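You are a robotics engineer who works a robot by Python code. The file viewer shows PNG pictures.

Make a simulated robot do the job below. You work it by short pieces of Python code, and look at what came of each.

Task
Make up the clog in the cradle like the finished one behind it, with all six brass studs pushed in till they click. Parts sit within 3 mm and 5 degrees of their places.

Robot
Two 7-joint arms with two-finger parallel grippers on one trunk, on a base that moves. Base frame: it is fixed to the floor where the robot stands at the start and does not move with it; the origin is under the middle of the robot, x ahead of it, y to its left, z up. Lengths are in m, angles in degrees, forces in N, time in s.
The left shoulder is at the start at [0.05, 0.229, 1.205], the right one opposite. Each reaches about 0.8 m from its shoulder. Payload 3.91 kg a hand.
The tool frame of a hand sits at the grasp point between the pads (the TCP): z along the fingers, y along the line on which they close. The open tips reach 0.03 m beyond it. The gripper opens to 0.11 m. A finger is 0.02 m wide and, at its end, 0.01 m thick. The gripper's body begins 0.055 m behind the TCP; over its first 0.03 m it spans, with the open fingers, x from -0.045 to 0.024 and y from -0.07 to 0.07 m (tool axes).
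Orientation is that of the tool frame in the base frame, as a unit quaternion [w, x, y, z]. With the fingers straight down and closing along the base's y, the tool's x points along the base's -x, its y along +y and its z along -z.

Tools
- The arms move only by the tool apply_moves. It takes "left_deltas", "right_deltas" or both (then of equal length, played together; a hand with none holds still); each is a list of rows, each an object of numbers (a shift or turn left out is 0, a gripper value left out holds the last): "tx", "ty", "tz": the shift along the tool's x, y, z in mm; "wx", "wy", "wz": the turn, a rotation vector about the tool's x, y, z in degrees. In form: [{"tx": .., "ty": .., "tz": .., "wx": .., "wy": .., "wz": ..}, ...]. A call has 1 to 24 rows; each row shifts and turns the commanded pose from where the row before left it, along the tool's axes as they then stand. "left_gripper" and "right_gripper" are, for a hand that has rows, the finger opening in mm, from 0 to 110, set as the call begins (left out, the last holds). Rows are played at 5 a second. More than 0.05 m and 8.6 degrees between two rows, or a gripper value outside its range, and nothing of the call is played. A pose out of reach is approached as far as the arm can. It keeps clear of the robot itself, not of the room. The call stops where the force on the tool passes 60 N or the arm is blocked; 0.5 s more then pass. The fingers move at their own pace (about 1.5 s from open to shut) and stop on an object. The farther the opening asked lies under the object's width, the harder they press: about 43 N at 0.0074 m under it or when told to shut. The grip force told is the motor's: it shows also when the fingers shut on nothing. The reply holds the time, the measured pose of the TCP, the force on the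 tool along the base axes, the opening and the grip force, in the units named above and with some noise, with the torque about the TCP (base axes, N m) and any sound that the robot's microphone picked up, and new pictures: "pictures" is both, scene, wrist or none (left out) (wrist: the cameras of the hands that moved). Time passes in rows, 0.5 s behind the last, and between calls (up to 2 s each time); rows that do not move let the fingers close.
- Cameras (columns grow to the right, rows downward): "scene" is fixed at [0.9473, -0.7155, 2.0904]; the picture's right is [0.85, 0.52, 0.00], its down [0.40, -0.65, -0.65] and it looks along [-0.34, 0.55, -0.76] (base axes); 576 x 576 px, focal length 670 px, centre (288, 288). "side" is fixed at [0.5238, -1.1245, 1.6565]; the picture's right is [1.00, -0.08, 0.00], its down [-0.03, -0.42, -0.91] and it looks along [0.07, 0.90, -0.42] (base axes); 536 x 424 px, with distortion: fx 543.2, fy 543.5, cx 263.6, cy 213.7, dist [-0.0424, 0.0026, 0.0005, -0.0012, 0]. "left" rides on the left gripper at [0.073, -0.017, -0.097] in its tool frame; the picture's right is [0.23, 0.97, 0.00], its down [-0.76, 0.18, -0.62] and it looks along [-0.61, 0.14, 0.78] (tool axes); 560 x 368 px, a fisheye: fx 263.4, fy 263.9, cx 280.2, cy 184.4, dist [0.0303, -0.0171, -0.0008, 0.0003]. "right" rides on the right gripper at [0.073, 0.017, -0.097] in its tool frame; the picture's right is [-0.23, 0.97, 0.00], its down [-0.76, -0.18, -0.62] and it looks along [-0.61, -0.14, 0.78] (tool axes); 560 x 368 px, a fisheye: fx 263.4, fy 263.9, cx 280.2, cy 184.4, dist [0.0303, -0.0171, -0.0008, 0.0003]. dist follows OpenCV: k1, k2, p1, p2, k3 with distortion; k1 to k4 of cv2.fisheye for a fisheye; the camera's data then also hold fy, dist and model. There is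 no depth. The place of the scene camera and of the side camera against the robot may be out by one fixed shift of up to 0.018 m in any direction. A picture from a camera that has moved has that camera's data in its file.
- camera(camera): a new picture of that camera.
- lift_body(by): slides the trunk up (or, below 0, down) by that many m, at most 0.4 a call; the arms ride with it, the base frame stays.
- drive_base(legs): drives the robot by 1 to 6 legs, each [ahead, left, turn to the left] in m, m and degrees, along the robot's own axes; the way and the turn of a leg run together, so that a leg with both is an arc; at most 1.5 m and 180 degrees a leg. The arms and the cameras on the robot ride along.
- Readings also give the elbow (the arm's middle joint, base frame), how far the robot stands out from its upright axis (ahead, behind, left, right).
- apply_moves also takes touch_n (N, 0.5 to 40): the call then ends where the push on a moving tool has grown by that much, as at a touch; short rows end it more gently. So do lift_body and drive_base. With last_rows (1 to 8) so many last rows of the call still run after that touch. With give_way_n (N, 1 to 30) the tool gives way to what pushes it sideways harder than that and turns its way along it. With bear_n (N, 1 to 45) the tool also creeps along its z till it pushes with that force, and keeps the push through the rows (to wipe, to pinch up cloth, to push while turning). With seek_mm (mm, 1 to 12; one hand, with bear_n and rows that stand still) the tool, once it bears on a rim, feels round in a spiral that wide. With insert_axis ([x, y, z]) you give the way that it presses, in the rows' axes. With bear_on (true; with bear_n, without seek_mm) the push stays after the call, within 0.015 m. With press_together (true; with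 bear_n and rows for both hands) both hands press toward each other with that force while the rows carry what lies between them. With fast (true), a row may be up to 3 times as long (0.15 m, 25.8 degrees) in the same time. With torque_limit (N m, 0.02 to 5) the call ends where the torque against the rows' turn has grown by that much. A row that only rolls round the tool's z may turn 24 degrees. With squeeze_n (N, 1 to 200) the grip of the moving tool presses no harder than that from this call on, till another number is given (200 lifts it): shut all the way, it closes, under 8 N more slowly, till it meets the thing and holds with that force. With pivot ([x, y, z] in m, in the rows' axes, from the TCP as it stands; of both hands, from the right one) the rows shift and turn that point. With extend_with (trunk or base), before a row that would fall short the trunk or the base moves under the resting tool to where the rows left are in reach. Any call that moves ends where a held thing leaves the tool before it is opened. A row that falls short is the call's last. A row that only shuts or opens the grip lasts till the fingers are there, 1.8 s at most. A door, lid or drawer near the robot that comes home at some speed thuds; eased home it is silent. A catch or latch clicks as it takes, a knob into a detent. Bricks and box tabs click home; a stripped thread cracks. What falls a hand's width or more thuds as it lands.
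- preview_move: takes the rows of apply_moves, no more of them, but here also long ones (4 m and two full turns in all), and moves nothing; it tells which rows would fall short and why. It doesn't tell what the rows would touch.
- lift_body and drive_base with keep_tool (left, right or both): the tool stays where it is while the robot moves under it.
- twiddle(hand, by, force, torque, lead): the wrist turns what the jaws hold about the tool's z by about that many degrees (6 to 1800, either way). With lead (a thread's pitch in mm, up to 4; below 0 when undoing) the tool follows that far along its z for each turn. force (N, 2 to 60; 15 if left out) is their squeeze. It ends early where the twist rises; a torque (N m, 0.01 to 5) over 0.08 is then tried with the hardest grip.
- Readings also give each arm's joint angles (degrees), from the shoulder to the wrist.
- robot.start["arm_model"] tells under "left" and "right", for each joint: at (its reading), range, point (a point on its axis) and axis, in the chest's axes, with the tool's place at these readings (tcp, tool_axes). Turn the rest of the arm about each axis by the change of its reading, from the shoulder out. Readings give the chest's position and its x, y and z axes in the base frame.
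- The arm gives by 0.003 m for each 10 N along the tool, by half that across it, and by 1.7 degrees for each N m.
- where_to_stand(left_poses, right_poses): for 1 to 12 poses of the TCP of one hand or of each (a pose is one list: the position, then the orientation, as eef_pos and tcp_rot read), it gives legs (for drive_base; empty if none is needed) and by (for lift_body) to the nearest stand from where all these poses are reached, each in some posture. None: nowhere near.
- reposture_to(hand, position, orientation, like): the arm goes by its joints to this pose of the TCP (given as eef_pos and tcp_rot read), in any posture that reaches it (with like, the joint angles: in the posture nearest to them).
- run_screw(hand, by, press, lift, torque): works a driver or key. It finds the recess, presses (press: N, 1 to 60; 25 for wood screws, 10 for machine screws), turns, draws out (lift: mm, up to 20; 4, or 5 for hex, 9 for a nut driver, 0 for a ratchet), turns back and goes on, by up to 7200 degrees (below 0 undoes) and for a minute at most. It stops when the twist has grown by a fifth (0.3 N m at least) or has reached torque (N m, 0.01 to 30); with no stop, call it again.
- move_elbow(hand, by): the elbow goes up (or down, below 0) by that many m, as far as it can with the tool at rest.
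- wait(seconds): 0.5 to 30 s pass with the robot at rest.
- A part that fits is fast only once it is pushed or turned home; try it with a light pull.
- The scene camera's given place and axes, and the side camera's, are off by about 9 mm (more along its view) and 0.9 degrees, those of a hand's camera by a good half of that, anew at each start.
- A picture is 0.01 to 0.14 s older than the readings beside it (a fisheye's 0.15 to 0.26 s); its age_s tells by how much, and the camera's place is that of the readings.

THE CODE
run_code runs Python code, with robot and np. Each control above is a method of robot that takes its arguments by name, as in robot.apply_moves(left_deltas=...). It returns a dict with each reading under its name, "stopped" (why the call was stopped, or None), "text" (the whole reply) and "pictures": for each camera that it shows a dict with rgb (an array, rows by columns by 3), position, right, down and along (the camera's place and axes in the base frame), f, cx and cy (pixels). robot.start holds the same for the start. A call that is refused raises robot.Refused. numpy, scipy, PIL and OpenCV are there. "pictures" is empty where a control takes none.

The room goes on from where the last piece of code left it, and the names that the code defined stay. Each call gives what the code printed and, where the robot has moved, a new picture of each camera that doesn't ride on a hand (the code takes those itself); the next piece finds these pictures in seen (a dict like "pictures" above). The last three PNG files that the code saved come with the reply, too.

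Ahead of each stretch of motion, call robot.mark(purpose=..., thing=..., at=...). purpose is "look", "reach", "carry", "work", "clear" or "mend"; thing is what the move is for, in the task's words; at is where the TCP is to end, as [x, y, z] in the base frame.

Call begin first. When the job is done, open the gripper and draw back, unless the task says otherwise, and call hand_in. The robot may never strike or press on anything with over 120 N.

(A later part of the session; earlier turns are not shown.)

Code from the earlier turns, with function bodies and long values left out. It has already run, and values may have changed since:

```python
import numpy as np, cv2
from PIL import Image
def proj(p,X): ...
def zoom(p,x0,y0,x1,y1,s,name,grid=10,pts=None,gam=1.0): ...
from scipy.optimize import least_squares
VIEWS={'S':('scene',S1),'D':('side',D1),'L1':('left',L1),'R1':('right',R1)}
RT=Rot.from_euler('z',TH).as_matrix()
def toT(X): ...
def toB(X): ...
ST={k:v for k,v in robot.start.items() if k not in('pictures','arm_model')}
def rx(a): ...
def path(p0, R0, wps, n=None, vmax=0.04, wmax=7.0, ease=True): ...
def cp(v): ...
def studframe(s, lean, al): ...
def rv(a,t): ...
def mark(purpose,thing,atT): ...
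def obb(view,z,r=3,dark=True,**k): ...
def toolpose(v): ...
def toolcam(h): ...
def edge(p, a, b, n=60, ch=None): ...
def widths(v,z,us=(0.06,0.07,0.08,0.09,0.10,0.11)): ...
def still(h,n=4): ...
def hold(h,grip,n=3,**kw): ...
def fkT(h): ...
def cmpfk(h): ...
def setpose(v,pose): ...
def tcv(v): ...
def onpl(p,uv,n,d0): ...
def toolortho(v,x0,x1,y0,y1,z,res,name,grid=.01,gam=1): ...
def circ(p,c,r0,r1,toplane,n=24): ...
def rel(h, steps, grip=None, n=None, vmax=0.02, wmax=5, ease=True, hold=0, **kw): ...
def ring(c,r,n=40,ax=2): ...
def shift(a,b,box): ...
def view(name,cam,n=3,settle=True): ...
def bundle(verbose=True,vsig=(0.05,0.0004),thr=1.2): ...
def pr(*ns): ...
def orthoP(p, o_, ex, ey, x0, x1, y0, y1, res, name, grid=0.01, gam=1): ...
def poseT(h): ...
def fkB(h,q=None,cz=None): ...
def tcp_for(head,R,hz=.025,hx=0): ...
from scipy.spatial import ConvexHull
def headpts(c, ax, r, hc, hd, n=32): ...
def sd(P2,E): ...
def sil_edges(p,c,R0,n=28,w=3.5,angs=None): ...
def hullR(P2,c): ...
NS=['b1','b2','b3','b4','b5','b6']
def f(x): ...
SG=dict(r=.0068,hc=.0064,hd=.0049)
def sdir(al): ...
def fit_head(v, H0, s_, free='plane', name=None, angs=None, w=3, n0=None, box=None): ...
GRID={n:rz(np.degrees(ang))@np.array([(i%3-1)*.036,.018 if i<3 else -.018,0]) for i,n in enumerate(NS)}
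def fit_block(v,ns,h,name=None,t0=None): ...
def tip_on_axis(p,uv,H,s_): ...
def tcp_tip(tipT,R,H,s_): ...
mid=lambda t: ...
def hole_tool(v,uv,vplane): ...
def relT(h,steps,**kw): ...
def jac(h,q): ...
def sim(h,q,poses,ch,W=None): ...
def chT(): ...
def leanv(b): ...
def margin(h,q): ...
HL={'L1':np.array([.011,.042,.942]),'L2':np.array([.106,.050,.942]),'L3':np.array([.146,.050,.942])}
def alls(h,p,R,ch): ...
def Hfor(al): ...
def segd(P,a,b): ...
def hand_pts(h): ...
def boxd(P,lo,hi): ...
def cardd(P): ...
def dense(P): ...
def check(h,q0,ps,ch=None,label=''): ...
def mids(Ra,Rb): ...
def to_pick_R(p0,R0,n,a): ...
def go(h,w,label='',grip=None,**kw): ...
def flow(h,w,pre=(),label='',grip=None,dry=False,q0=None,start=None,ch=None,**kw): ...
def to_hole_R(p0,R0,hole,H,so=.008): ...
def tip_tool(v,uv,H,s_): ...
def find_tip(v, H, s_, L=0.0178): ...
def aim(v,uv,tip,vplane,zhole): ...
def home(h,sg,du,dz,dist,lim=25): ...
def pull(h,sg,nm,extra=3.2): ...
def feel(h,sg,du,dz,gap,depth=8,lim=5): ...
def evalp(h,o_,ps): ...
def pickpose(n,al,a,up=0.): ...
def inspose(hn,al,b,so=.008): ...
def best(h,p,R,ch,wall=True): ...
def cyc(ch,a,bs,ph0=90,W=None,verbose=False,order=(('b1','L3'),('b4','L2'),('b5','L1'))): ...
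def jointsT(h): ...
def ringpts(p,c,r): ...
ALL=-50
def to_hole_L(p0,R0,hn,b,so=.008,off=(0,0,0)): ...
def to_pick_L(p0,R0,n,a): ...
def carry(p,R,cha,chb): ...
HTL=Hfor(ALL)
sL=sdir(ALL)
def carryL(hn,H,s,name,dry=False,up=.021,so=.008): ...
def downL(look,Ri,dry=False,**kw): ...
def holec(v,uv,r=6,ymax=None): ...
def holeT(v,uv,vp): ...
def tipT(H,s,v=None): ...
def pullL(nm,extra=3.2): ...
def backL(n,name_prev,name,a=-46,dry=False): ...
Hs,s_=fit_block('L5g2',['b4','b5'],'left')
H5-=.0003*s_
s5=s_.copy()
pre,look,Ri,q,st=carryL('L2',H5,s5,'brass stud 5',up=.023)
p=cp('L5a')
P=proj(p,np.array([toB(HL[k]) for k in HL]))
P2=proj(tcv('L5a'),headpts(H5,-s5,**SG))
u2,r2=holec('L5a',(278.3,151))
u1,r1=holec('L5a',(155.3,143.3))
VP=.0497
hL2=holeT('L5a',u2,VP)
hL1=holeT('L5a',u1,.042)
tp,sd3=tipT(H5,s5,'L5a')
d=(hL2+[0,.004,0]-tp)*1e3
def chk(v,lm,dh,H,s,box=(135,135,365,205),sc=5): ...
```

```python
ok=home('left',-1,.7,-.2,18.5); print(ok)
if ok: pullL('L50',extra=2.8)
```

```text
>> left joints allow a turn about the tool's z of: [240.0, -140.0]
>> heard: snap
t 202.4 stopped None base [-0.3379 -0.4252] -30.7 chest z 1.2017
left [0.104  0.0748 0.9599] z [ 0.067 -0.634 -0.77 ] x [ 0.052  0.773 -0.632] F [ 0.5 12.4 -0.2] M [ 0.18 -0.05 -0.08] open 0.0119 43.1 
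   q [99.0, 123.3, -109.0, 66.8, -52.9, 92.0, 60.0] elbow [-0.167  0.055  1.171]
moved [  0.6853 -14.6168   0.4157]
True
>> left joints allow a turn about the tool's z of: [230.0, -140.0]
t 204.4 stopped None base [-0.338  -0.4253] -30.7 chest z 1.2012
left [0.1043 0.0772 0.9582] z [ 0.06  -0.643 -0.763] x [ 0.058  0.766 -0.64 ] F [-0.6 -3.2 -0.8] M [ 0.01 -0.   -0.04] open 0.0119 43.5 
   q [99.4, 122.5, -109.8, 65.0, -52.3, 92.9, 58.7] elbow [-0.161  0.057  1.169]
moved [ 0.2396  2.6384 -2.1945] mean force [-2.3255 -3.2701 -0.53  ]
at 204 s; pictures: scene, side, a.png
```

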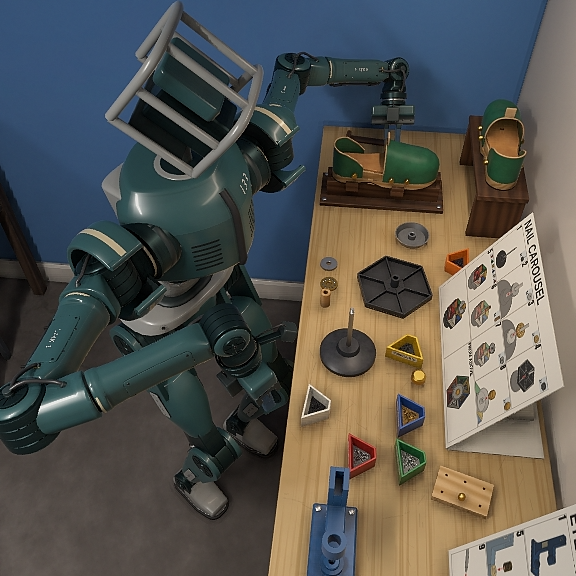

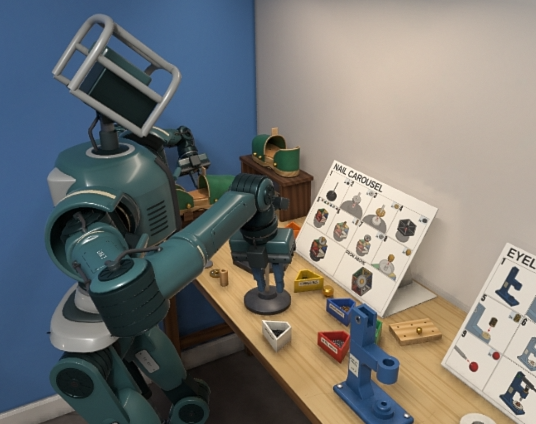

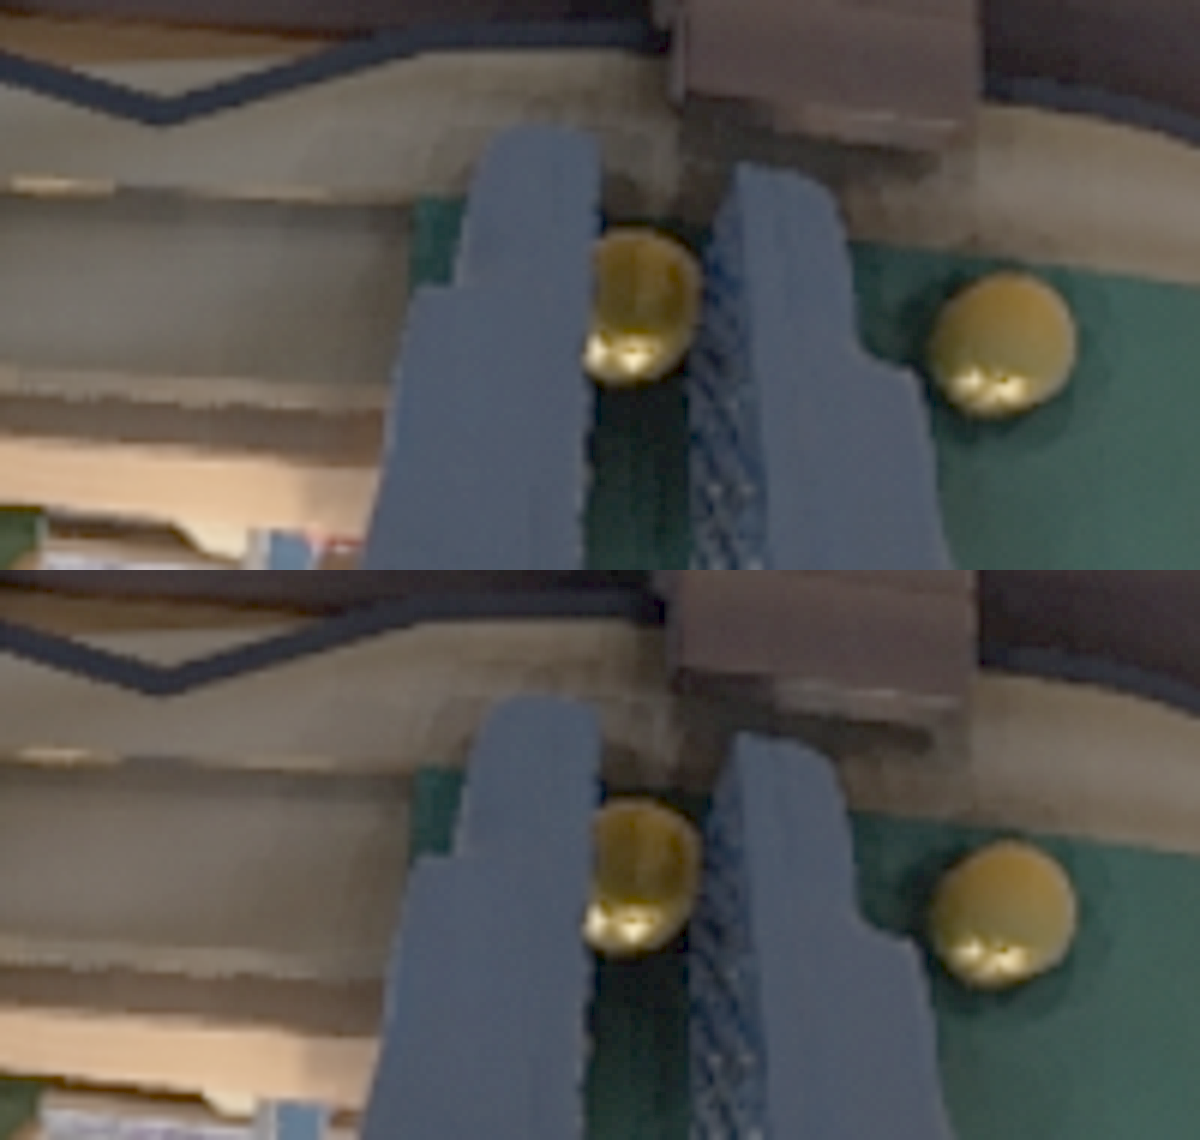

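```python
c0=np.array([.2545,-.8245,.8708]); STUD={n:c0+GRID[n] for n in NS}; HL['L1']=np.array([.0119,.042,.9425])
for a in(-46,-50):
    p0,R0=poseT('left'); hov,Rk=pickpose('b5',ALL,a,.021); m_=mids(R0,Rk); mid=np.array([p0[0]*.5+.095,-.02,1.10])
    ps=path(p0,R0,[(p0+[0,.018,.055],R0),(mid,m_(.13)),(np.array([.21,-.22,1.10]),m_(.35)),(np.array([.215,-.50,1.08]),m_(.67)),(hov+[-.015,.035,.075],m_(.95)),(hov,Rk),(hov-[0,0,.021],Rk)],n=40)
    q=check('left',ST['left_joint angles'],ps,label='az %d'%a)
    for b in(-12,-6,0):
        p0,R0=ps[-1]; Ri=studframe((0,-1,0),leanv(b),ALL); pre=HL['L1']+[0,.008,-.0005]-Ri@(HTL+.0175*sL); m_=mids(R0,Ri); mid=np.array([.11,-.04,1.115]); m2=mids(m_(.87),Ri)
        ps2=path(p0,R0,[(p0+[0,0,.02],R0),(p0+[-.015,.035,.10],m_(.05)),(np.array([.215,-.50,1.08]),m_(.33)),(np.array([.20,-.22,1.10]),m_(.65)),(mid,m_(.87)),(np.array([.04,.06,1.085]),m2(.7)),(pre+[0,0,.06],Ri),(pre,Ri)],n=45)
        check('left',q,ps2,label='   b %d'%b)
```

```text
az -46 40 rows; end q [  74   -7 -102   36 -135   34   59] elbow [ 0.05 -0.45  1.11] err 0.1 maxdq 9 {'rod-arm': 45, 'rod-hand': 148, 'card': 26, 'wall': 37, 'bins': 16, 'clog': 5, 'press': 105, 'model': 49, 'limit': 14}
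   b -12 45 rows; end q [  94  128 -110   67  -57  104   64] elbow [-0.19  0.05  1.18] err 0.0 maxdq 8 {'rod-arm': 53, 'rod-hand': 153, 'card': 31, 'wall': 37, 'bins': 27, 'clog': 11, 'press': 104, 'model': 44, 'limit': 3}
   b -6 45 rows; end q [  99  132 -107   70  -60  103   62] elbow [-0.21  0.05  1.16] err 0.0 maxdq 8 {'rod-arm': 53, 'rod-hand': 152, 'card': 31, 'wall': 37, 'bins': 27, 'clog': 12, 'press': 105, 'model': 49, 'limit': 4}
   b 0 45 rows; end q [ 100  135 -106   72  -60  101   59] elbow [-0.23  0.05  1.16] err 0.0 maxdq 8 {'rod-arm': 53, 'rod-hand': 150, 'card': 31, 'wall': 37, 'bins': 27, 'clog': 13, 'press': 105, 'model': 53, 'limit': 7}
az -50 40 rows; end q [  75   -5 -102   37 -131   31   53] elbow [ 0.05 -0.45  1.12] err 0.1 maxdq 9 {'rod-arm': 49, 'rod-hand': 150, 'card': 20, 'wall': 37, 'bins': 16, 'clog': 5, 'press': 111, 'model': 47, 'limit': 14}
   b -12 45 rows; end q [  95  128 -109   67  -57  104   64] elbow [-0.19  0.05  1.18] err 0.0 maxdq 8 {'rod-arm': 57, 'rod-hand': 155, 'card': 25, 'wall': 37, 'bins': 27, 'clog': 11, 'press': 111, 'model': 42, 'limit': 2}
   b -6 45 rows; end q [ 100  132 -107   70  -61  104   62] elbow [-0.21  0.05  1.16] err 0.0 maxdq 8 {'rod-arm': 57, 'rod-hand': 153, 'card': 25, 'wall': 37, 'bins': 27, 'clog': 12, 'press': 111, 'model': 46, 'limit': 3}
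   b 0 45 rows; end q [ 100  136 -106   72  -60  101   59] elbow [-0.23  0.05  1.16] err 0.0 maxdq 8 {'rod-arm': 57, 'rod-hand': 152, 'card': 25, 'wall': 37, 'bins': 27, 'clog': 13, 'press': 111, 'model': 51, 'limit': 7}
at 204 s; pictures: none, as the robot has not moved
```

```python
backL('b5','brass stud 5','brass stud 6',a=-46)
def fit_one(v,n,zk,name=None):
    # one head, its height known
    p=tcv(v); pb,Rb=toolpose(v); R_=RT.T@Rb; p_=toT(pb); s_=R_.T@[0,0,-1]; X=np.r_[STUD[n][:2],zk]
    for ww in(5,2.5):
        P2=proj(p,headpts(R_.T@(X-p_),-s_,**SG)); c=(P2.max(0)+P2.min(0))/2; E=sil_edges(p,c,hullR(P2,c),w=ww)
        s=least_squares(lambda x:sd(proj(p,headpts(R_.T@(X+np.r_[x[:2],0]*1e-3-p_),-s_,**SG)),E)-x[2],[0,0,0],loss='cauchy',f_scale=.4,diff_step=1e-3,jac='3-point'); X=X+np.r_[s.x[:2],0]*1e-3
    H=R_.T@(X-p_); print(v,'stud',X*1e3,'expected',STUD[n]*1e3,'edge bias',round(s.x[2],2),'res',np.median(abs(s.fun)).round(2),'to go',(H-HTL)*1e3,R_@(H-HTL)*1e3)
    if name: P2=proj(p,headpts(H,-s_,**SG)); zoom(p,205,95,335,215,8,name,pts=P2[ConvexHull(P2).vertices],gam=.7)
    return H,s_
view('L6h','left'); H6,s6=fit_one('L6h','b5',.8709,'a.png')
Image.fromarray(VIEWS['L6h'][1]['rgb']).resize((1120,736),Image.BICUBIC).save('b.png')
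```

```text
>> left joints allow a turn about the tool's z of: [230.0, -140.0]
t 205.0 stopped None base [-0.338  -0.4253] -30.7 chest z 1.2012
left [0.1053 0.0784 0.9586] z [ 0.067 -0.642 -0.764] x [ 0.053  0.767 -0.64 ] F [ 0.6 -0.5  0.5] M [ 0.03 -0.   -0.01] open 0.026 0.1 
   q [99.4, 122.5, -109.7, 64.8, -52.2, 92.7, 58.9] elbow [-0.161  0.057  1.169]
up step 42 mm 5.3 deg 9 rows; end q [ 91 123 -81  89 -55  94  72] elbow [-0.17  0.06  1.2 ] err 0.0 maxdq 8 {'rod-arm': 329, 'rod-hand': 498, 'card': 312, 'wall': 37, 'bins': 166, 'clog': 5, 'press': 836, 'model': 96, 'limit': 12}
>> left joints allow a turn about the tool's z of: [250.0, -180.0]
t 207.3 stopped None base [-0.338  -0.4253] -30.7 chest z 1.2002
left [ 0.1461 -0.021   1.1026] z [ 0.095 -0.583 -0.807] x [ 0.363  0.775 -0.518] F [-0.6 -0.2  0.5] M [-0.01  0.    0.  ] open 0.026 0.0 
   q [90.9, 122.9, -80.2, 89.4, -54.5, 94.7, 72.6] elbow [-0.166  0.056  1.201]
swing step 44 mm 6.5 deg 24 rows; end q [  77   -5 -101   41 -135   37   59] elbow [ 0.06 -0.45  1.13] err 0.0 maxdq 10 {'rod-arm': 60, 'rod-hand': 149, 'card': 35, 'wall': 171, 'bins': 37, 'clog': 44, 'press': 105, 'model': 49, 'limit': 18}
>> left joints allow a turn about the tool's z of: [240.0, -130.0]
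t 212.6 stopped None base [-0.338  -0.4253] -30.7 chest z 1.2059
left [ 0.238  -0.8295  0.9167] z [ 0.536 -0.55  -0.64 ] x [ 0.441 -0.464  0.768] F [-0.  -1.  -0.2] M [-0.03 -0.01  0.  ] open 0.026 0.0 
   q [75.7, -5.5, -100.9, 39.6, -135.8, 35.8, 59.1] elbow [ 0.054 -0.447  1.127]
L6h stud [ 249.0055 -842.2457  870.9   ] expected [ 249.4936 -841.7898  870.8   ] edge bias -0.35 res 0.11 to go [-14.705    1.7399  12.1326] [ -1.2292  -1.0645 -19.0741]
at 213 s; pictures: scene, side, a.png, b.png
```

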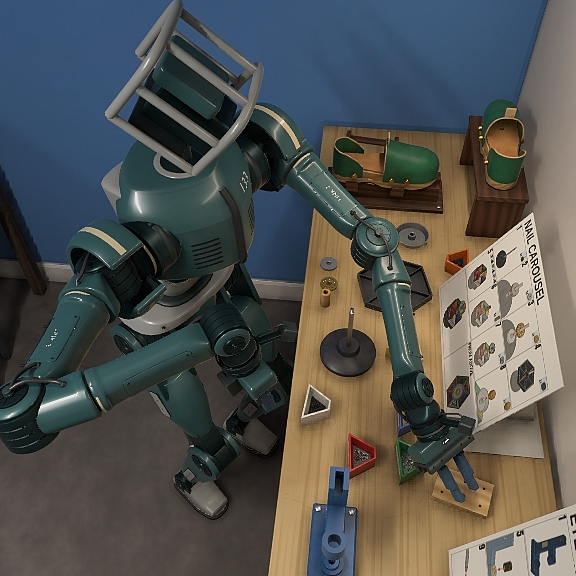

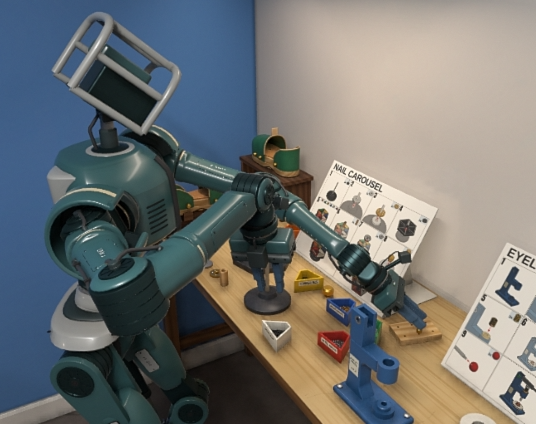

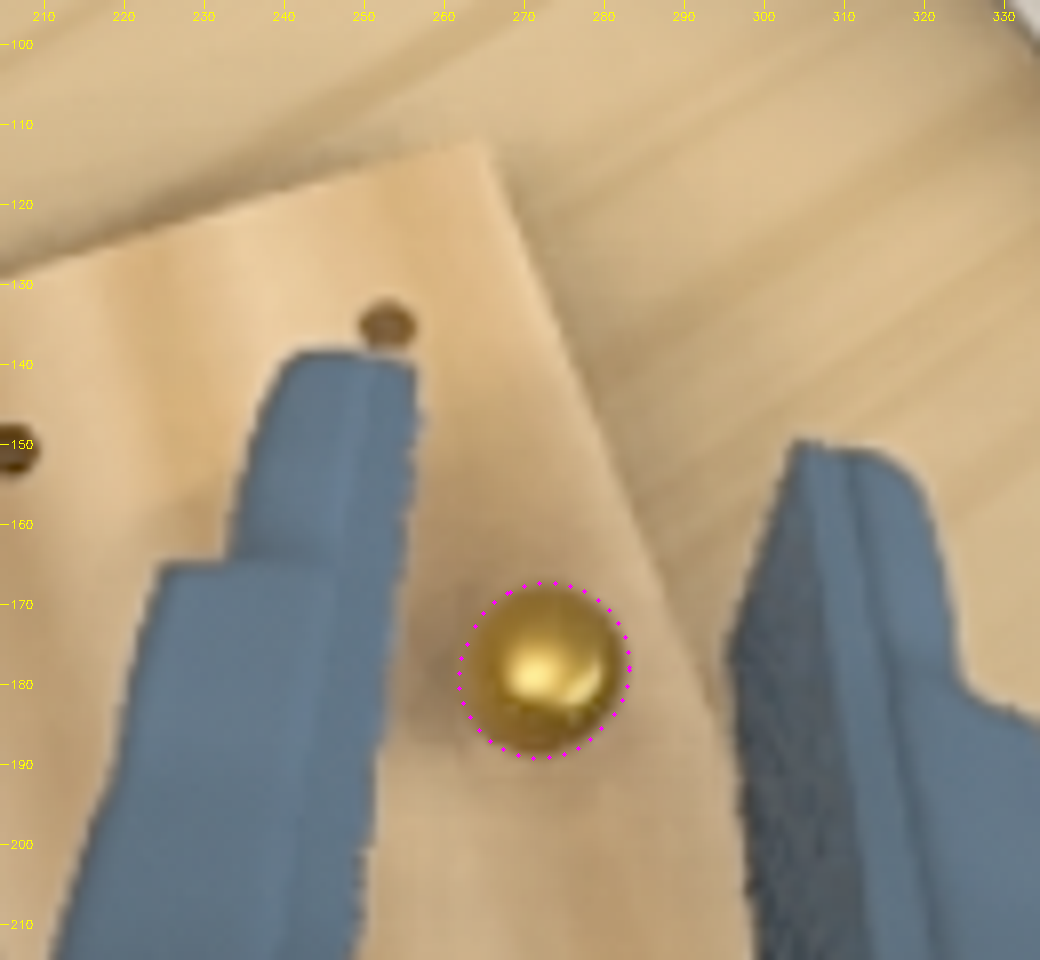

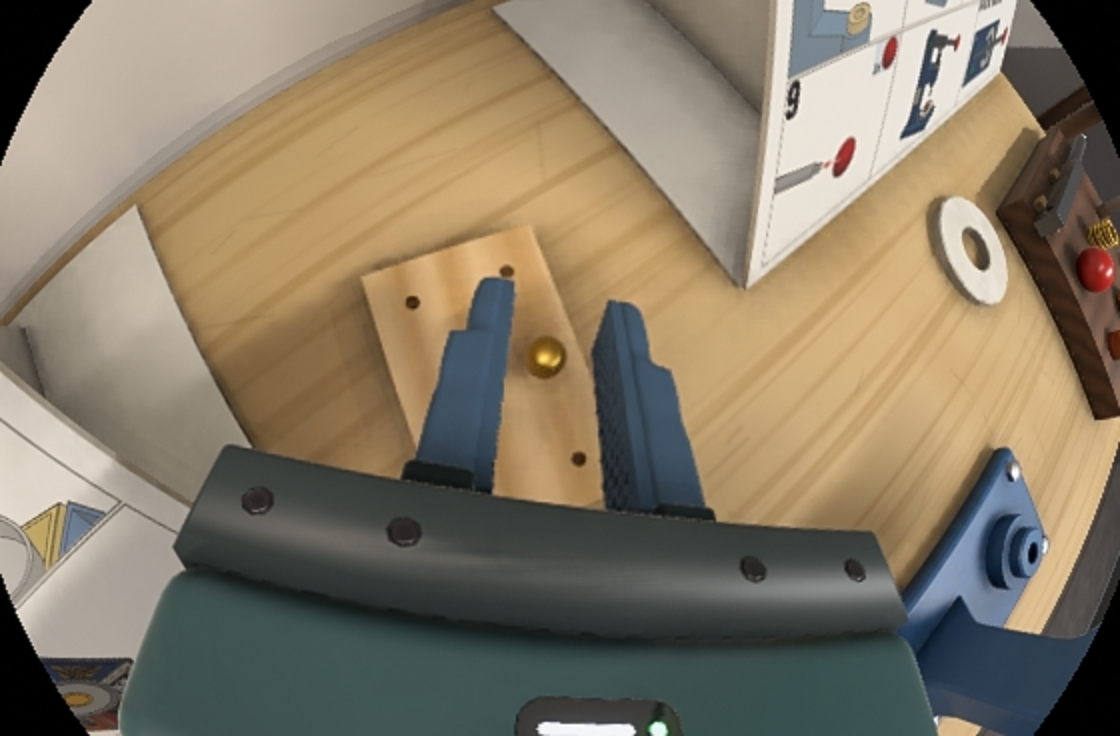

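```python
relT('left',[(-.8,-.9,-19.0)],n=4,touch_n=6)
view('L6g','left'); H6,s6=fit_one('L6g','b5',.8709,'a.png')
```

```text
>> left joints allow a turn about the tool's z of: [240.0, -130.0]
t 214.4 stopped None base [-0.338  -0.4253] -30.7 chest z 1.2059
left [ 0.238  -0.8297  0.8979] z [ 0.537 -0.548 -0.641] x [ 0.442 -0.464  0.768] F [-0.4 -0.1 -0.6] M [-0.01 -0.02 -0.04] open 0.026 0.1 
   q [73.5, -7.4, -101.2, 35.3, -136.4, 33.5, 58.6] elbow [ 0.047 -0.453  1.113]
L6g stud [ 249.0711 -841.357   870.9   ] expected [ 249.4936 -841.7898  870.8   ] edge bias -0.54 res 0.28 to go [-0.0226 -0.5197 -0.1862] [0.264  0.4738 0.1053]
at 215 s; pictures: scene, side, a.png
```

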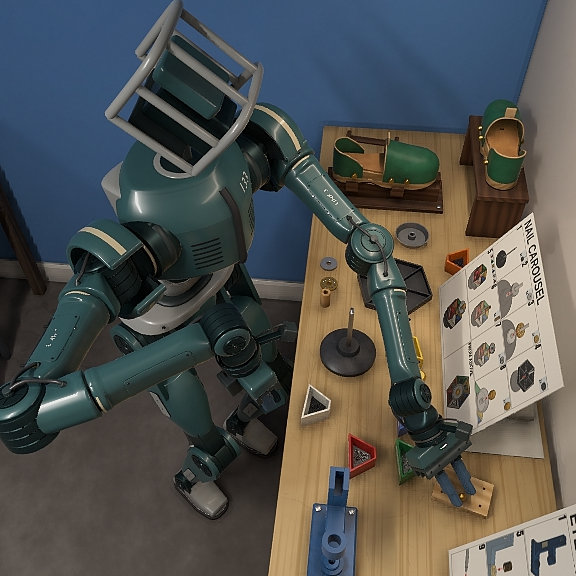

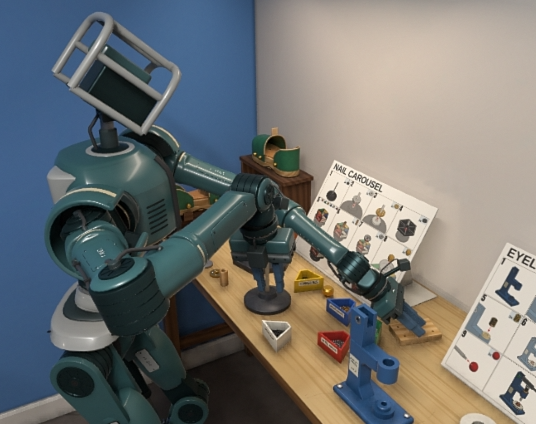

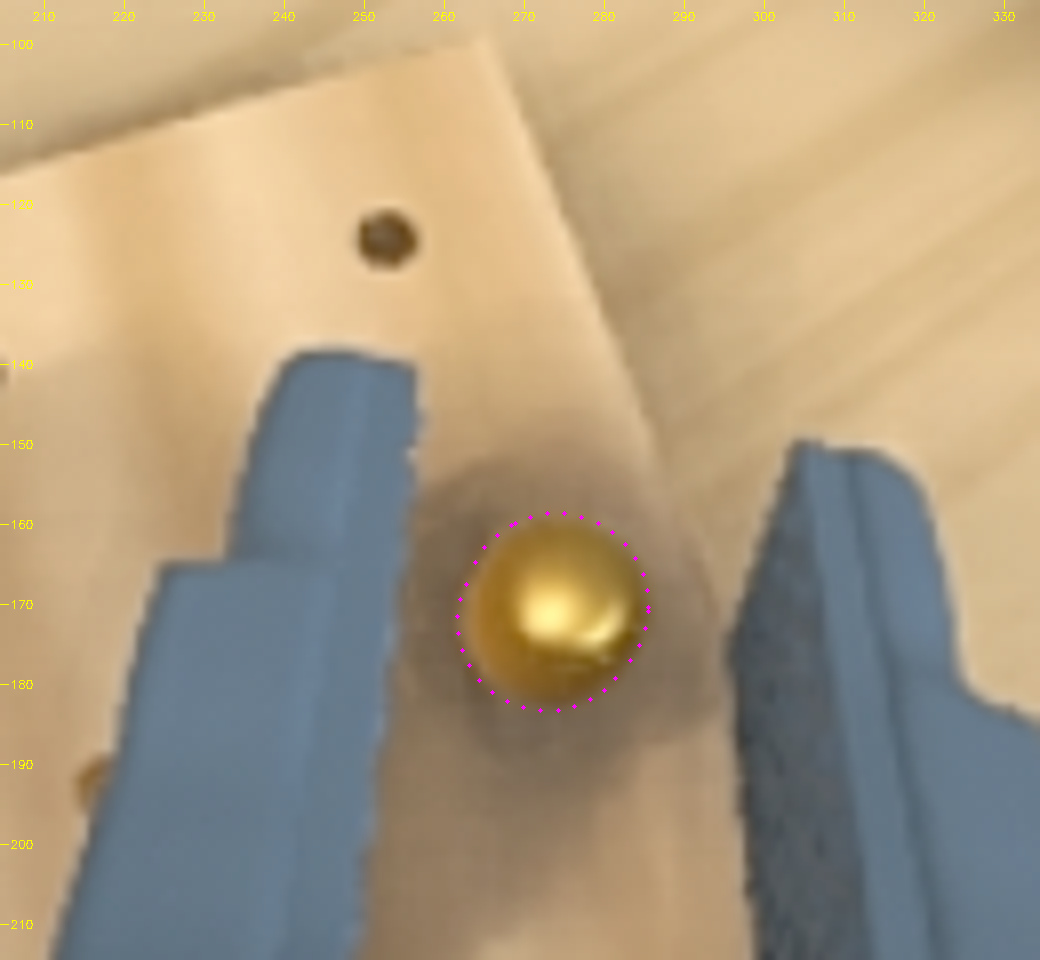

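```python
hold('left',0,1)
view('L6c','left'); p=tcv('L6c'); H6[1]=0; s6[1]=0; P2=proj(p,headpts(H6,-s6,**SG)); zoom(p,225,105,335,205,8,'a.png',pts=P2[ConvexHull(P2).vertices],gam=.7)
def plan6(b,tilt,up=.023):
    p0,R0=poseT('left'); Ri=studframe((0,-1,0),leanv(b),ALL); pre=HL['L1']+[0,.008,-.0005]-Ri@(H6+.0175*s6); Rt=rx(tilt)@Ri; m_=mids(R0,Rt)
    mid=np.array([.14,-.06,1.105]); look=pre-up*leanv(b)-Ri[:,1]*.003
    w1=[(p0+[-.018,.04,.10],m_(.05)),(np.array([.215,-.50,1.08]),m_(.35)),(np.array([.205,-.24,1.10]),m_(.66)),(mid,m_(.86))]
    w2=[(np.array([.075,.045,1.10]),m_(1)),(np.array([look[0]+.012,look[1]-.004,1.04]),mids(Rt,Ri)(.55)),(look,Ri)]
    return [(p0+[0,0,.006],R0),(p0+[0,0,.019],R0)],w1,w2,pre,look,Ri
for b in(-6,0):
  for tilt in(0,10,18):
    pl,w1,w2,pre,look,Ri=plan6(b,tilt); print(b,tilt,w2[0][1][:,2])
    q=flow('left',w1,pre=pl,dry=True,label='  swing'); flow('left',w2,dry=True,q0=q,start=w1[-1],label='  down')
```

```text
>> left joints allow a turn about the tool's z of: [240.0, -130.0]
t 215.7 stopped None base [-0.338  -0.4253] -30.7 chest z 1.2059
left [ 0.2372 -0.8301  0.8979] z [ 0.536 -0.549 -0.641] x [ 0.442 -0.464  0.767] F [-0.6  0.2 -0.2] M [-0.   -0.01 -0.01] open 0.0121 43.4 
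   q [73.5, -7.4, -101.2, 35.4, -136.4, 33.5, 58.6] elbow [ 0.047 -0.453  1.113]
-6 0 [-0.0801 -0.6428 -0.7618]
  swing step 47 mm 7.2 deg 24 rows; end q [ 88 120 -79  95 -54  96  83] elbow [-0.15  0.05  1.22] err 0.0 maxdq 11 {'rod-arm': 49, 'rod-hand': 150, 'card': 29, 'wall': 171, 'bins': 22, 'clog': 54, 'press': 104, 'model': 46, 'limit': 16}
  down step 42 mm 6.4 deg 9 rows; end q [  94  132 -105   71  -57  103   62] elbow [-0.22  0.05  1.19] err 0.0 maxdq 6 {'rod-arm': 332, 'rod-hand': 472, 'card': 300, 'wall': 37, 'bins': 184, 'clog': 14, 'press': 810, 'model': 103, 'limit': 5}
-6 10 [-0.0801 -0.5007 -0.8619]
  swing step 47 mm 7.2 deg 24 rows; end q [ 91 120 -77 100 -64  98  89] elbow [-0.15  0.05  1.21] err 0.0 maxdq 11 {'rod-arm': 49, 'rod-hand': 148, 'card': 29, 'wall': 171, 'bins': 22, 'clog': 52, 'press': 104, 'model': 62, 'limit': 16}
  down step 42 mm 6.3 deg 9 rows; end q [  99  133 -103   71  -61  106   64] elbow [-0.22  0.05  1.17] err 0.0 maxdq 7 {'rod-arm': 332, 'rod-hand': 475, 'card': 301, 'wall': 37, 'bins': 184, 'clog': 15, 'press': 813, 'model': 105, 'limit': 5}
-6 18 [-0.0801 -0.3759 -0.9232]
  swing step 47 mm 7.2 deg 24 rows; end q [ 93 119 -76 104 -71  99  94] elbow [-0.15  0.05  1.2 ] err 0.0 maxdq 11 {'rod-arm': 49, 'rod-hand': 146, 'card': 29, 'wall': 171, 'bins': 22, 'clog': 51, 'press': 104, 'model': 65, 'limit': 16}
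  down step 42 mm 6.3 deg 9 rows; end q [ 103  134 -102   71  -65  109   66] elbow [-0.22  0.05  1.16] err 0.0 maxdq 7 {'rod-arm': 332, 'rod-hand': 477, 'card': 303, 'wall': 37, 'bins': 184, 'clog': 16, 'press': 817, 'model': 106, 'limit': 5}
0 0 [-0.     -0.6428 -0.766 ]
  swing step 47 mm 7.2 deg 24 rows; end q [ 88 123 -79  97 -54  92  79] elbow [-0.17  0.06  1.21] err 0.0 maxdq 11 {'rod-arm': 49, 'rod-hand': 149, 'card': 29, 'wall': 171, 'bins': 22, 'clog': 52, 'press': 104, 'model': 51, 'limit': 16}
  down step 42 mm 6.3 deg 9 rows; end q [  95  136 -104   74  -56  100   59] elbow [-0.23  0.05  1.18] err 0.0 maxdq 6 {'rod-arm': 332, 'rod-hand': 472, 'card': 300, 'wall': 37, 'bins': 184, 'clog': 14, 'press': 810, 'model': 107, 'limit': 9}
0 10 [-0.    -0.5   -0.866]
  swing step 46 mm 7.1 deg 24 rows; end q [ 91 123 -78 102 -64  93  86] elbow [-0.17  0.06  1.21] err 0.0 maxdq 11 {'rod-arm': 49, 'rod-hand': 147, 'card': 29, 'wall': 170, 'bins': 22, 'clog': 50, 'press': 104, 'model': 67, 'limit': 16}
  down step 42 mm 6.2 deg 9 rows; end q [ 100  137 -102   74  -61  104   61] elbow [-0.24  0.05  1.17] err 0.0 maxdq 7 {'rod-arm': 332, 'rod-hand': 475, 'card': 301, 'wall': 37, 'bins': 184, 'clog': 15, 'press': 813, 'model': 109, 'limit': 9}
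0 18 [ 0.     -0.3746 -0.9272]
  swing step 46 mm 7.1 deg 24 rows; end q [ 93 122 -77 106 -71  95  90] elbow [-0.16  0.06  1.2 ] err 0.0 maxdq 11 {'rod-arm': 49, 'rod-hand': 145, 'card': 29, 'wall': 171, 'bins': 22, 'clog': 49, 'press': 104, 'model': 70, 'limit': 16}
  down step 42 mm 6.1 deg 9 rows; end q [ 104  137 -101   74  -64  106   63] elbow [-0.24  0.04  1.15] err 0.0 maxdq 7 {'rod-arm': 332, 'rod-hand': 478, 'card': 302, 'wall': 37, 'bins': 184, 'clog': 16, 'press': 816, 'model': 110, 'limit': 8}
at 216 s; pictures: scene, side, a.png
```

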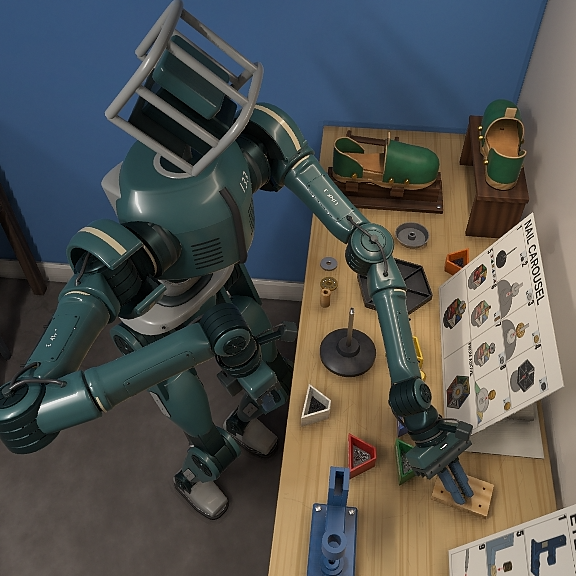

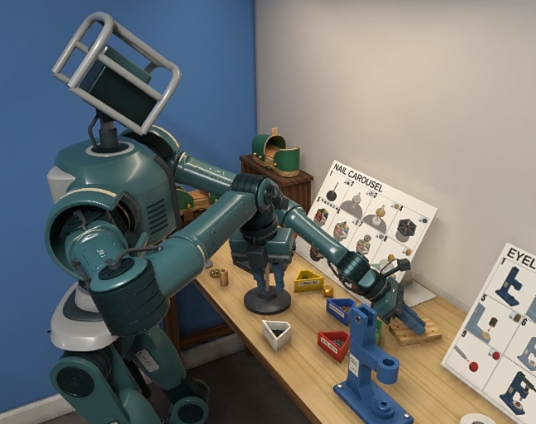

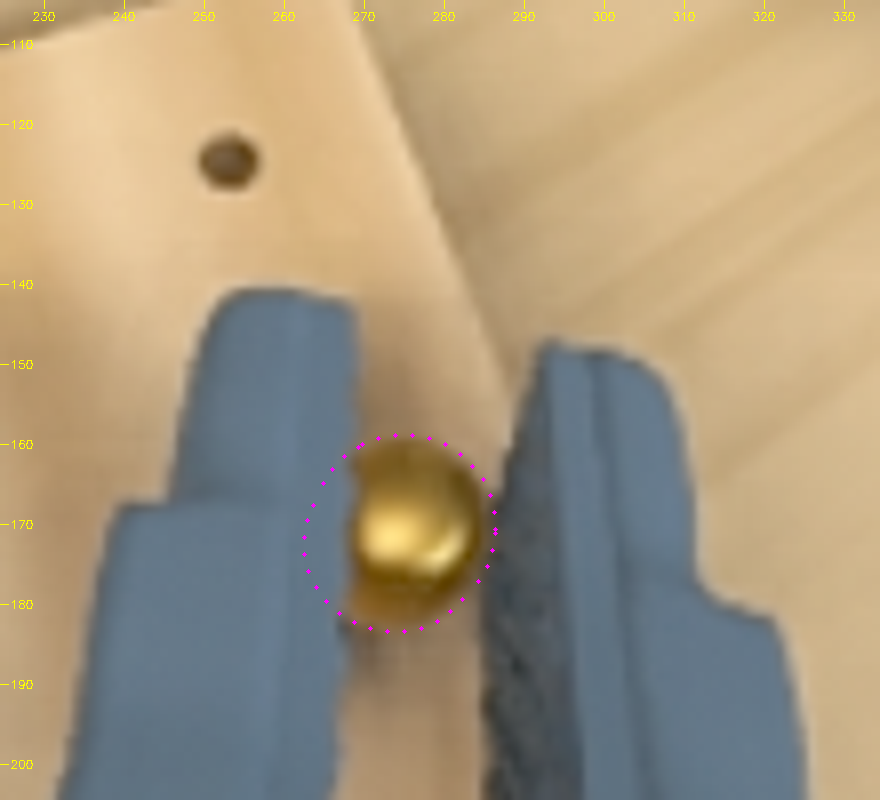

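```python
pl,w1,w2,pre,look,Ri=plan6(0,0); look=look+[0,.0015,0]
w2=[w2[0],(np.array([look[0]+.012,look[1],1.04]),Ri),(look,Ri)]
mark('carry','brass stud 6',pre)
flow('left',w1,pre=pl,label='swing')
assert ST['stopped'] is None and ST['left_opening']>.011
flow('left',w2,label='down')
view('L6a','left'); p=cp('L6a'); P=proj(p,np.array([toB(HL[k]) for k in HL])); print(P)
P2=proj(tcv('L6a'),headpts(H6,-s6,**SG)); zoom(p,215,110,365,205,8,'a.png',pts=np.vstack([P,P2[ConvexHull(P2).vertices]]),gam=.5); Image.fromarray(VIEWS['L6a'][1]['rgb']).resize((1120,736),Image.BICUBIC).save('b.png')
```

```text
swing step 47 mm 7.2 deg 24 rows; end q [ 88 123 -79  97 -54  92  79] elbow [-0.17  0.06  1.21] err 0.0 maxdq 11 {'rod-arm': 49, 'rod-hand': 149, 'card': 29, 'wall': 171, 'bins': 22, 'clog': 52, 'press': 104, 'model': 51, 'limit': 16}
>> left joints allow a turn about the tool's z of: [260.0, -160.0]
t 221.5 stopped None base [-0.3379 -0.4253] -30.7 chest z 1.1999
left [ 0.1428 -0.0592  1.1046] z [ 0.042 -0.569 -0.821] x [ 0.342  0.78  -0.524] F [ 0.1  0.  -0.3] M [ 0.   -0.02  0.02] open 0.0121 43.2 
   q [90.1, 121.9, -79.1, 96.1, -54.5, 93.7, 80.4] elbow [-0.16   0.056  1.203]
down step 43 mm 6.4 deg 9 rows; end q [  96  136 -102   74  -58  102   60] elbow [-0.24  0.05  1.17] err 0.0 maxdq 7 {'rod-arm': 329, 'rod-hand': 473, 'card': 299, 'wall': 36, 'bins': 186, 'clog': 18, 'press': 811, 'model': 105, 'limit': 6}
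>> left joints allow a turn about the tool's z of: [230.0, -170.0]
t 223.7 stopped None base [-0.338  -0.4253] -30.7 chest z 1.2039
left [0.0084 0.0954 0.9781] z [ 0.006 -0.646 -0.763] x [-0.002  0.763 -0.646] F [ 0.  -0.9  0.8] M [ 0.05 -0.02  0.01] open 0.0121 43.3 
   q [87.6, 134.4, -106.2, 73.4, -49.2, 95.7, 55.4] elbow [-0.23   0.051  1.205]
[[275.9239 155.2916]
 [392.2417 177.1266]
 [429.6809 183.8922]]
at 224 s; pictures: scene, side, a.png, b.png
```

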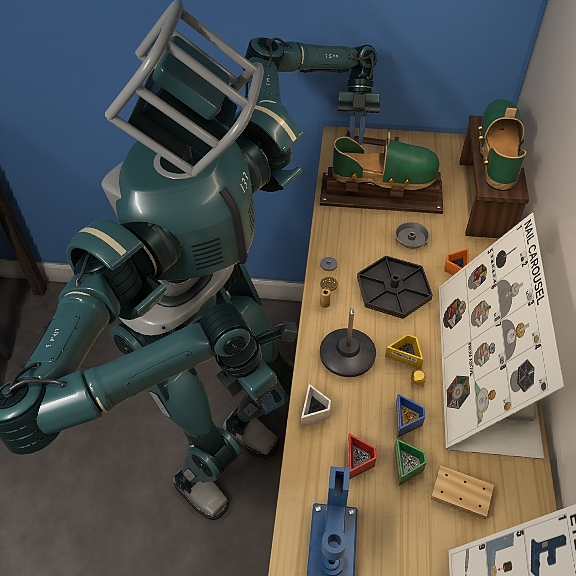

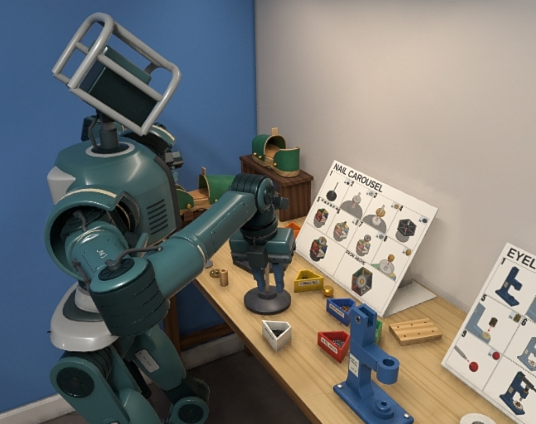

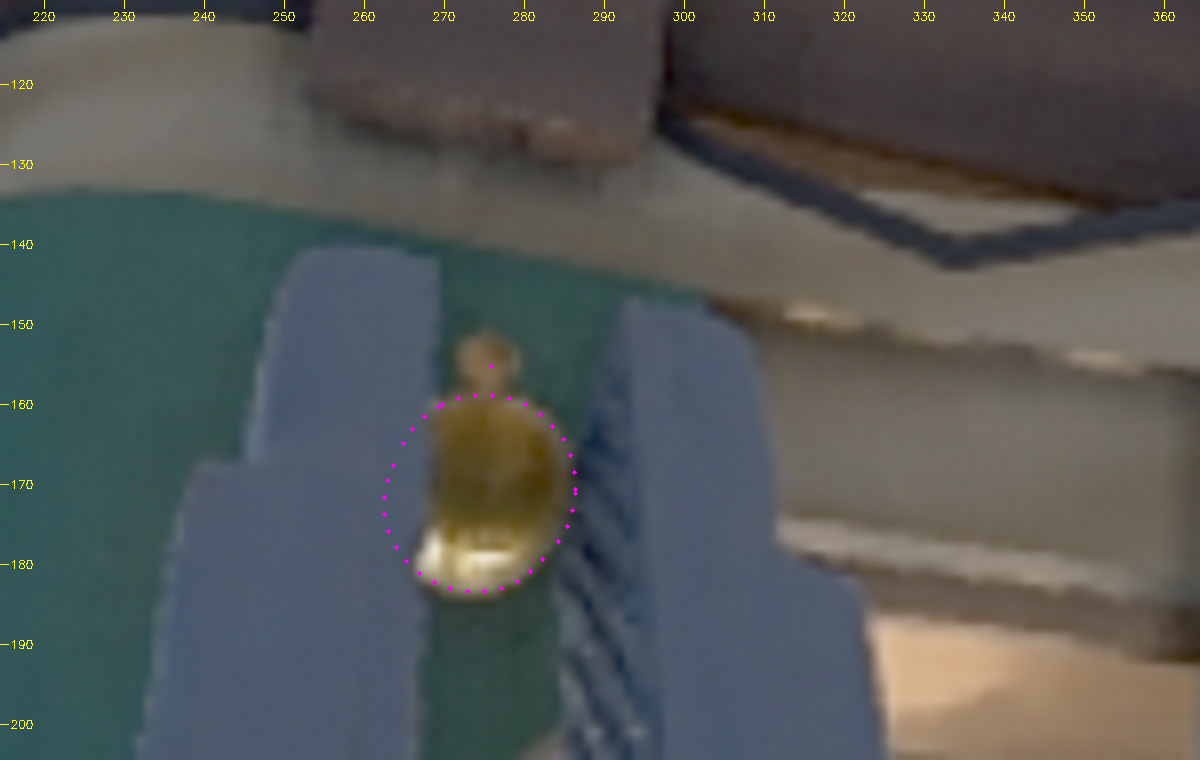

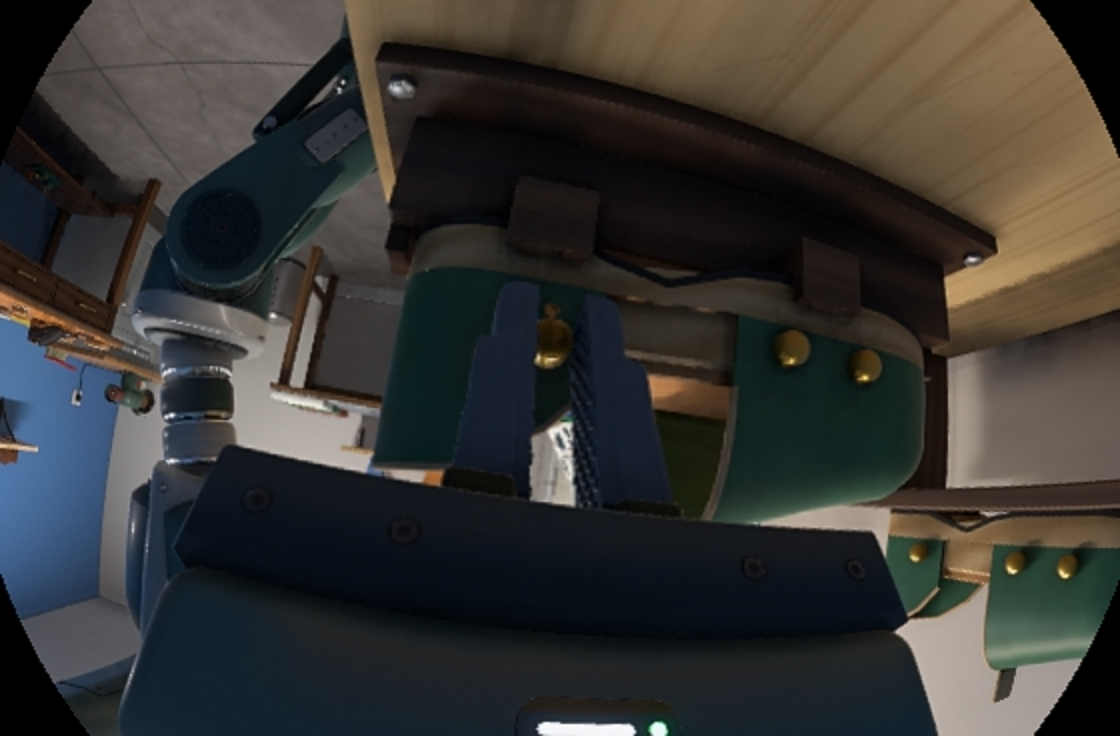

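```python
def fit_lm(v,X):
    p=tcv(v); pb,Rb=toolpose(v); R_=RT.T@Rb; p_=toT(pb); up=R_.T@[0,1,0]; X=np.array(X,float)
    for ww in(5,2.5):
        P2=proj(p,headpts(R_.T@(X-p_),up,**SG)); c=(P2.max(0)+P2.min(0))/2; E=sil_edges(p,c,hullR(P2,c),w=ww)
        s=least_squares(lambda x:sd(proj(p,headpts(R_.T@(X+np.array([x[0],0,x[1]])*1e-3-p_),up,**SG)),E)-x[2],[0,0,0],loss='cauchy',f_scale=.4,diff_step=1e-3,jac='3-point'); X=X+np.array([s.x[0],0,s.x[1]])*1e-3
    P2=proj(p,headpts(R_.T@(X-p_),up,**SG)); print(v,'landmark head',X*1e3,round(s.x[2],2),np.median(abs(s.fun)).round(2)); return X,P2[ConvexHull(P2).vertices]
u1,r1=holec('L6a',(275.5,154.8),5,158); print(u1,r1)
hL1=holeT('L6a',(u1[0],154.8),.042); lm0,_=fit_lm('L6a',[.1054,.050,.9425]); tp,sd3=tipT(H6,s6,'L6a'); print(hL1,tp,sd3)
d=(hL1+[0,.005,0]-tp)*1e3; print(d)
relT('left',[(d[0]*.7,d[1]*.2,d[2]*.7),tuple(d)],n=4)
def chk6(v):
    view(v,'left'); lm,P=fit_lm(v,lm0); tp,sd3=tipT(H6,s6,v); o=(lm+hL1-lm0-tp)*1e3; print('offset hole-tip',o,'by FK',(hL1-tp)*1e3,sd3)
    P2=proj(tcv(v),headpts(H6,-s6,**SG)); zoom(tcv(v),230,130,450,230,5,'a.png',pts=np.vstack([P,P2[ConvexHull(P2).vertices]]),gam=.5); return o
o=chk6('L6b')
```

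```text
[275.2361 155.3078] 3.1852982830212477
L6a landmark head [106.0392  50.     941.1767] -0.7 0.3
[0.0113 0.042  0.9422] [0.0089 0.0511 0.9627] [ 0.0039 -1.      0.0055]
[  2.4509  -4.1476 -20.4283]
>> left joints allow a turn about the tool's z of: [230.0, -160.0]
t 225.2 stopped None base [-0.338  -0.4253] -30.7 chest z 1.2039
left [0.0088 0.0918 0.9585] z [ 0.005 -0.645 -0.765] x [-0.003  0.765 -0.645] F [ 0.   0.3 -0.2] M [0.02 0.   0.04] open 0.0121 43.2 
   q [89.2, 133.9, -109.6, 73.4, -49.6, 93.3, 54.5] elbow [-0.226  0.049  1.2  ]
L6b landmark head [106.3425  50.     940.8302] -0.82 0.3
offset hole-tip [ 2.5932 -5.1744 -0.4966] by FK [ 2.2899 -5.1744 -0.1501] [ 0.0054 -1.      0.0045]
at 226 s; pictures: scene, side, a.png
```

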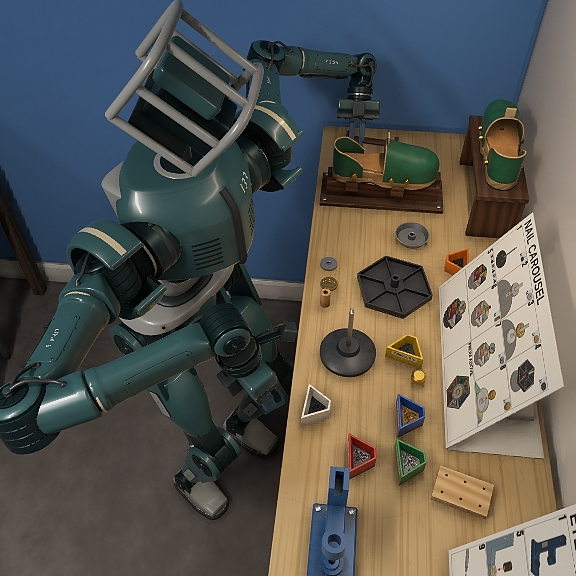

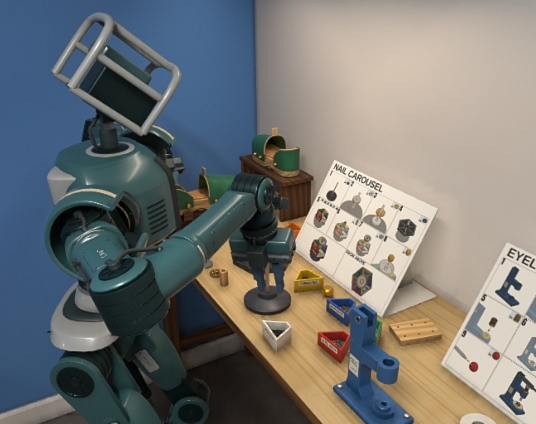

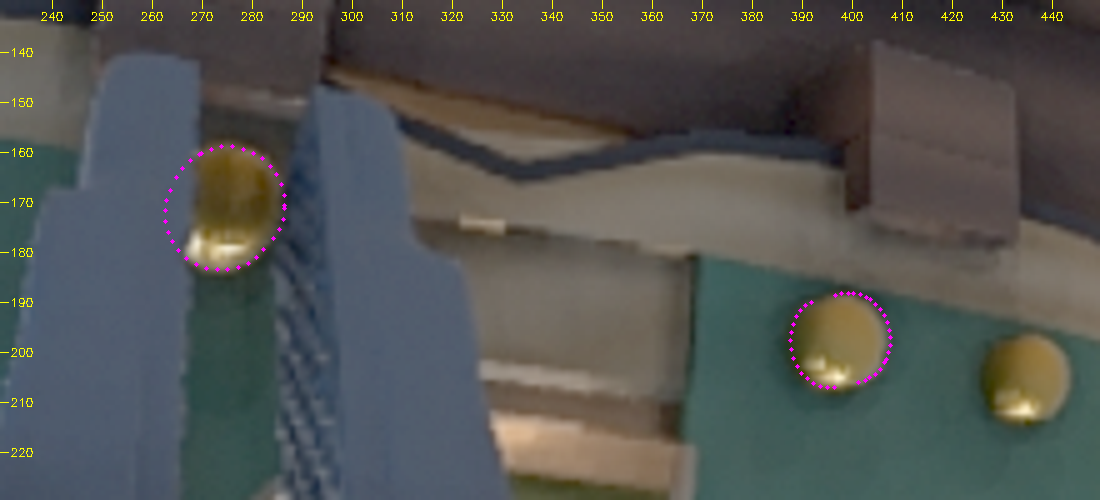

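```python
mark('work','brass stud 6',poseT('left')[0]+[.0024,-.0227,0])
relT('left',[(2.7,-2,-.2)],n=2,ease=False)
o=chk6('L6b2')
```

```text
>> left joints allow a turn about the tool's z of: [230.0, -160.0]
t 226.4 stopped None base [-0.338  -0.4253] -30.7 chest z 1.2039
left [0.0124 0.0901 0.9588] z [ 0.005 -0.644 -0.765] x [-0.002  0.765 -0.644] F [-0.5 -0.1  0. ] M [-0.    0.02  0.01] open 0.0121 43.2 
   q [89.2, 133.5, -109.5, 73.5, -49.5, 93.1, 54.9] elbow [-0.227  0.051  1.198]
L6b2 landmark head [106.3143  50.     941.4539] -0.46 0.28
offset hole-tip [-1.0509 -3.523  -0.2039] by FK [-1.3259 -3.523  -0.4811] [ 0.0046 -1.      0.0042]
at 227 s; pictures: scene, side, a.png
```

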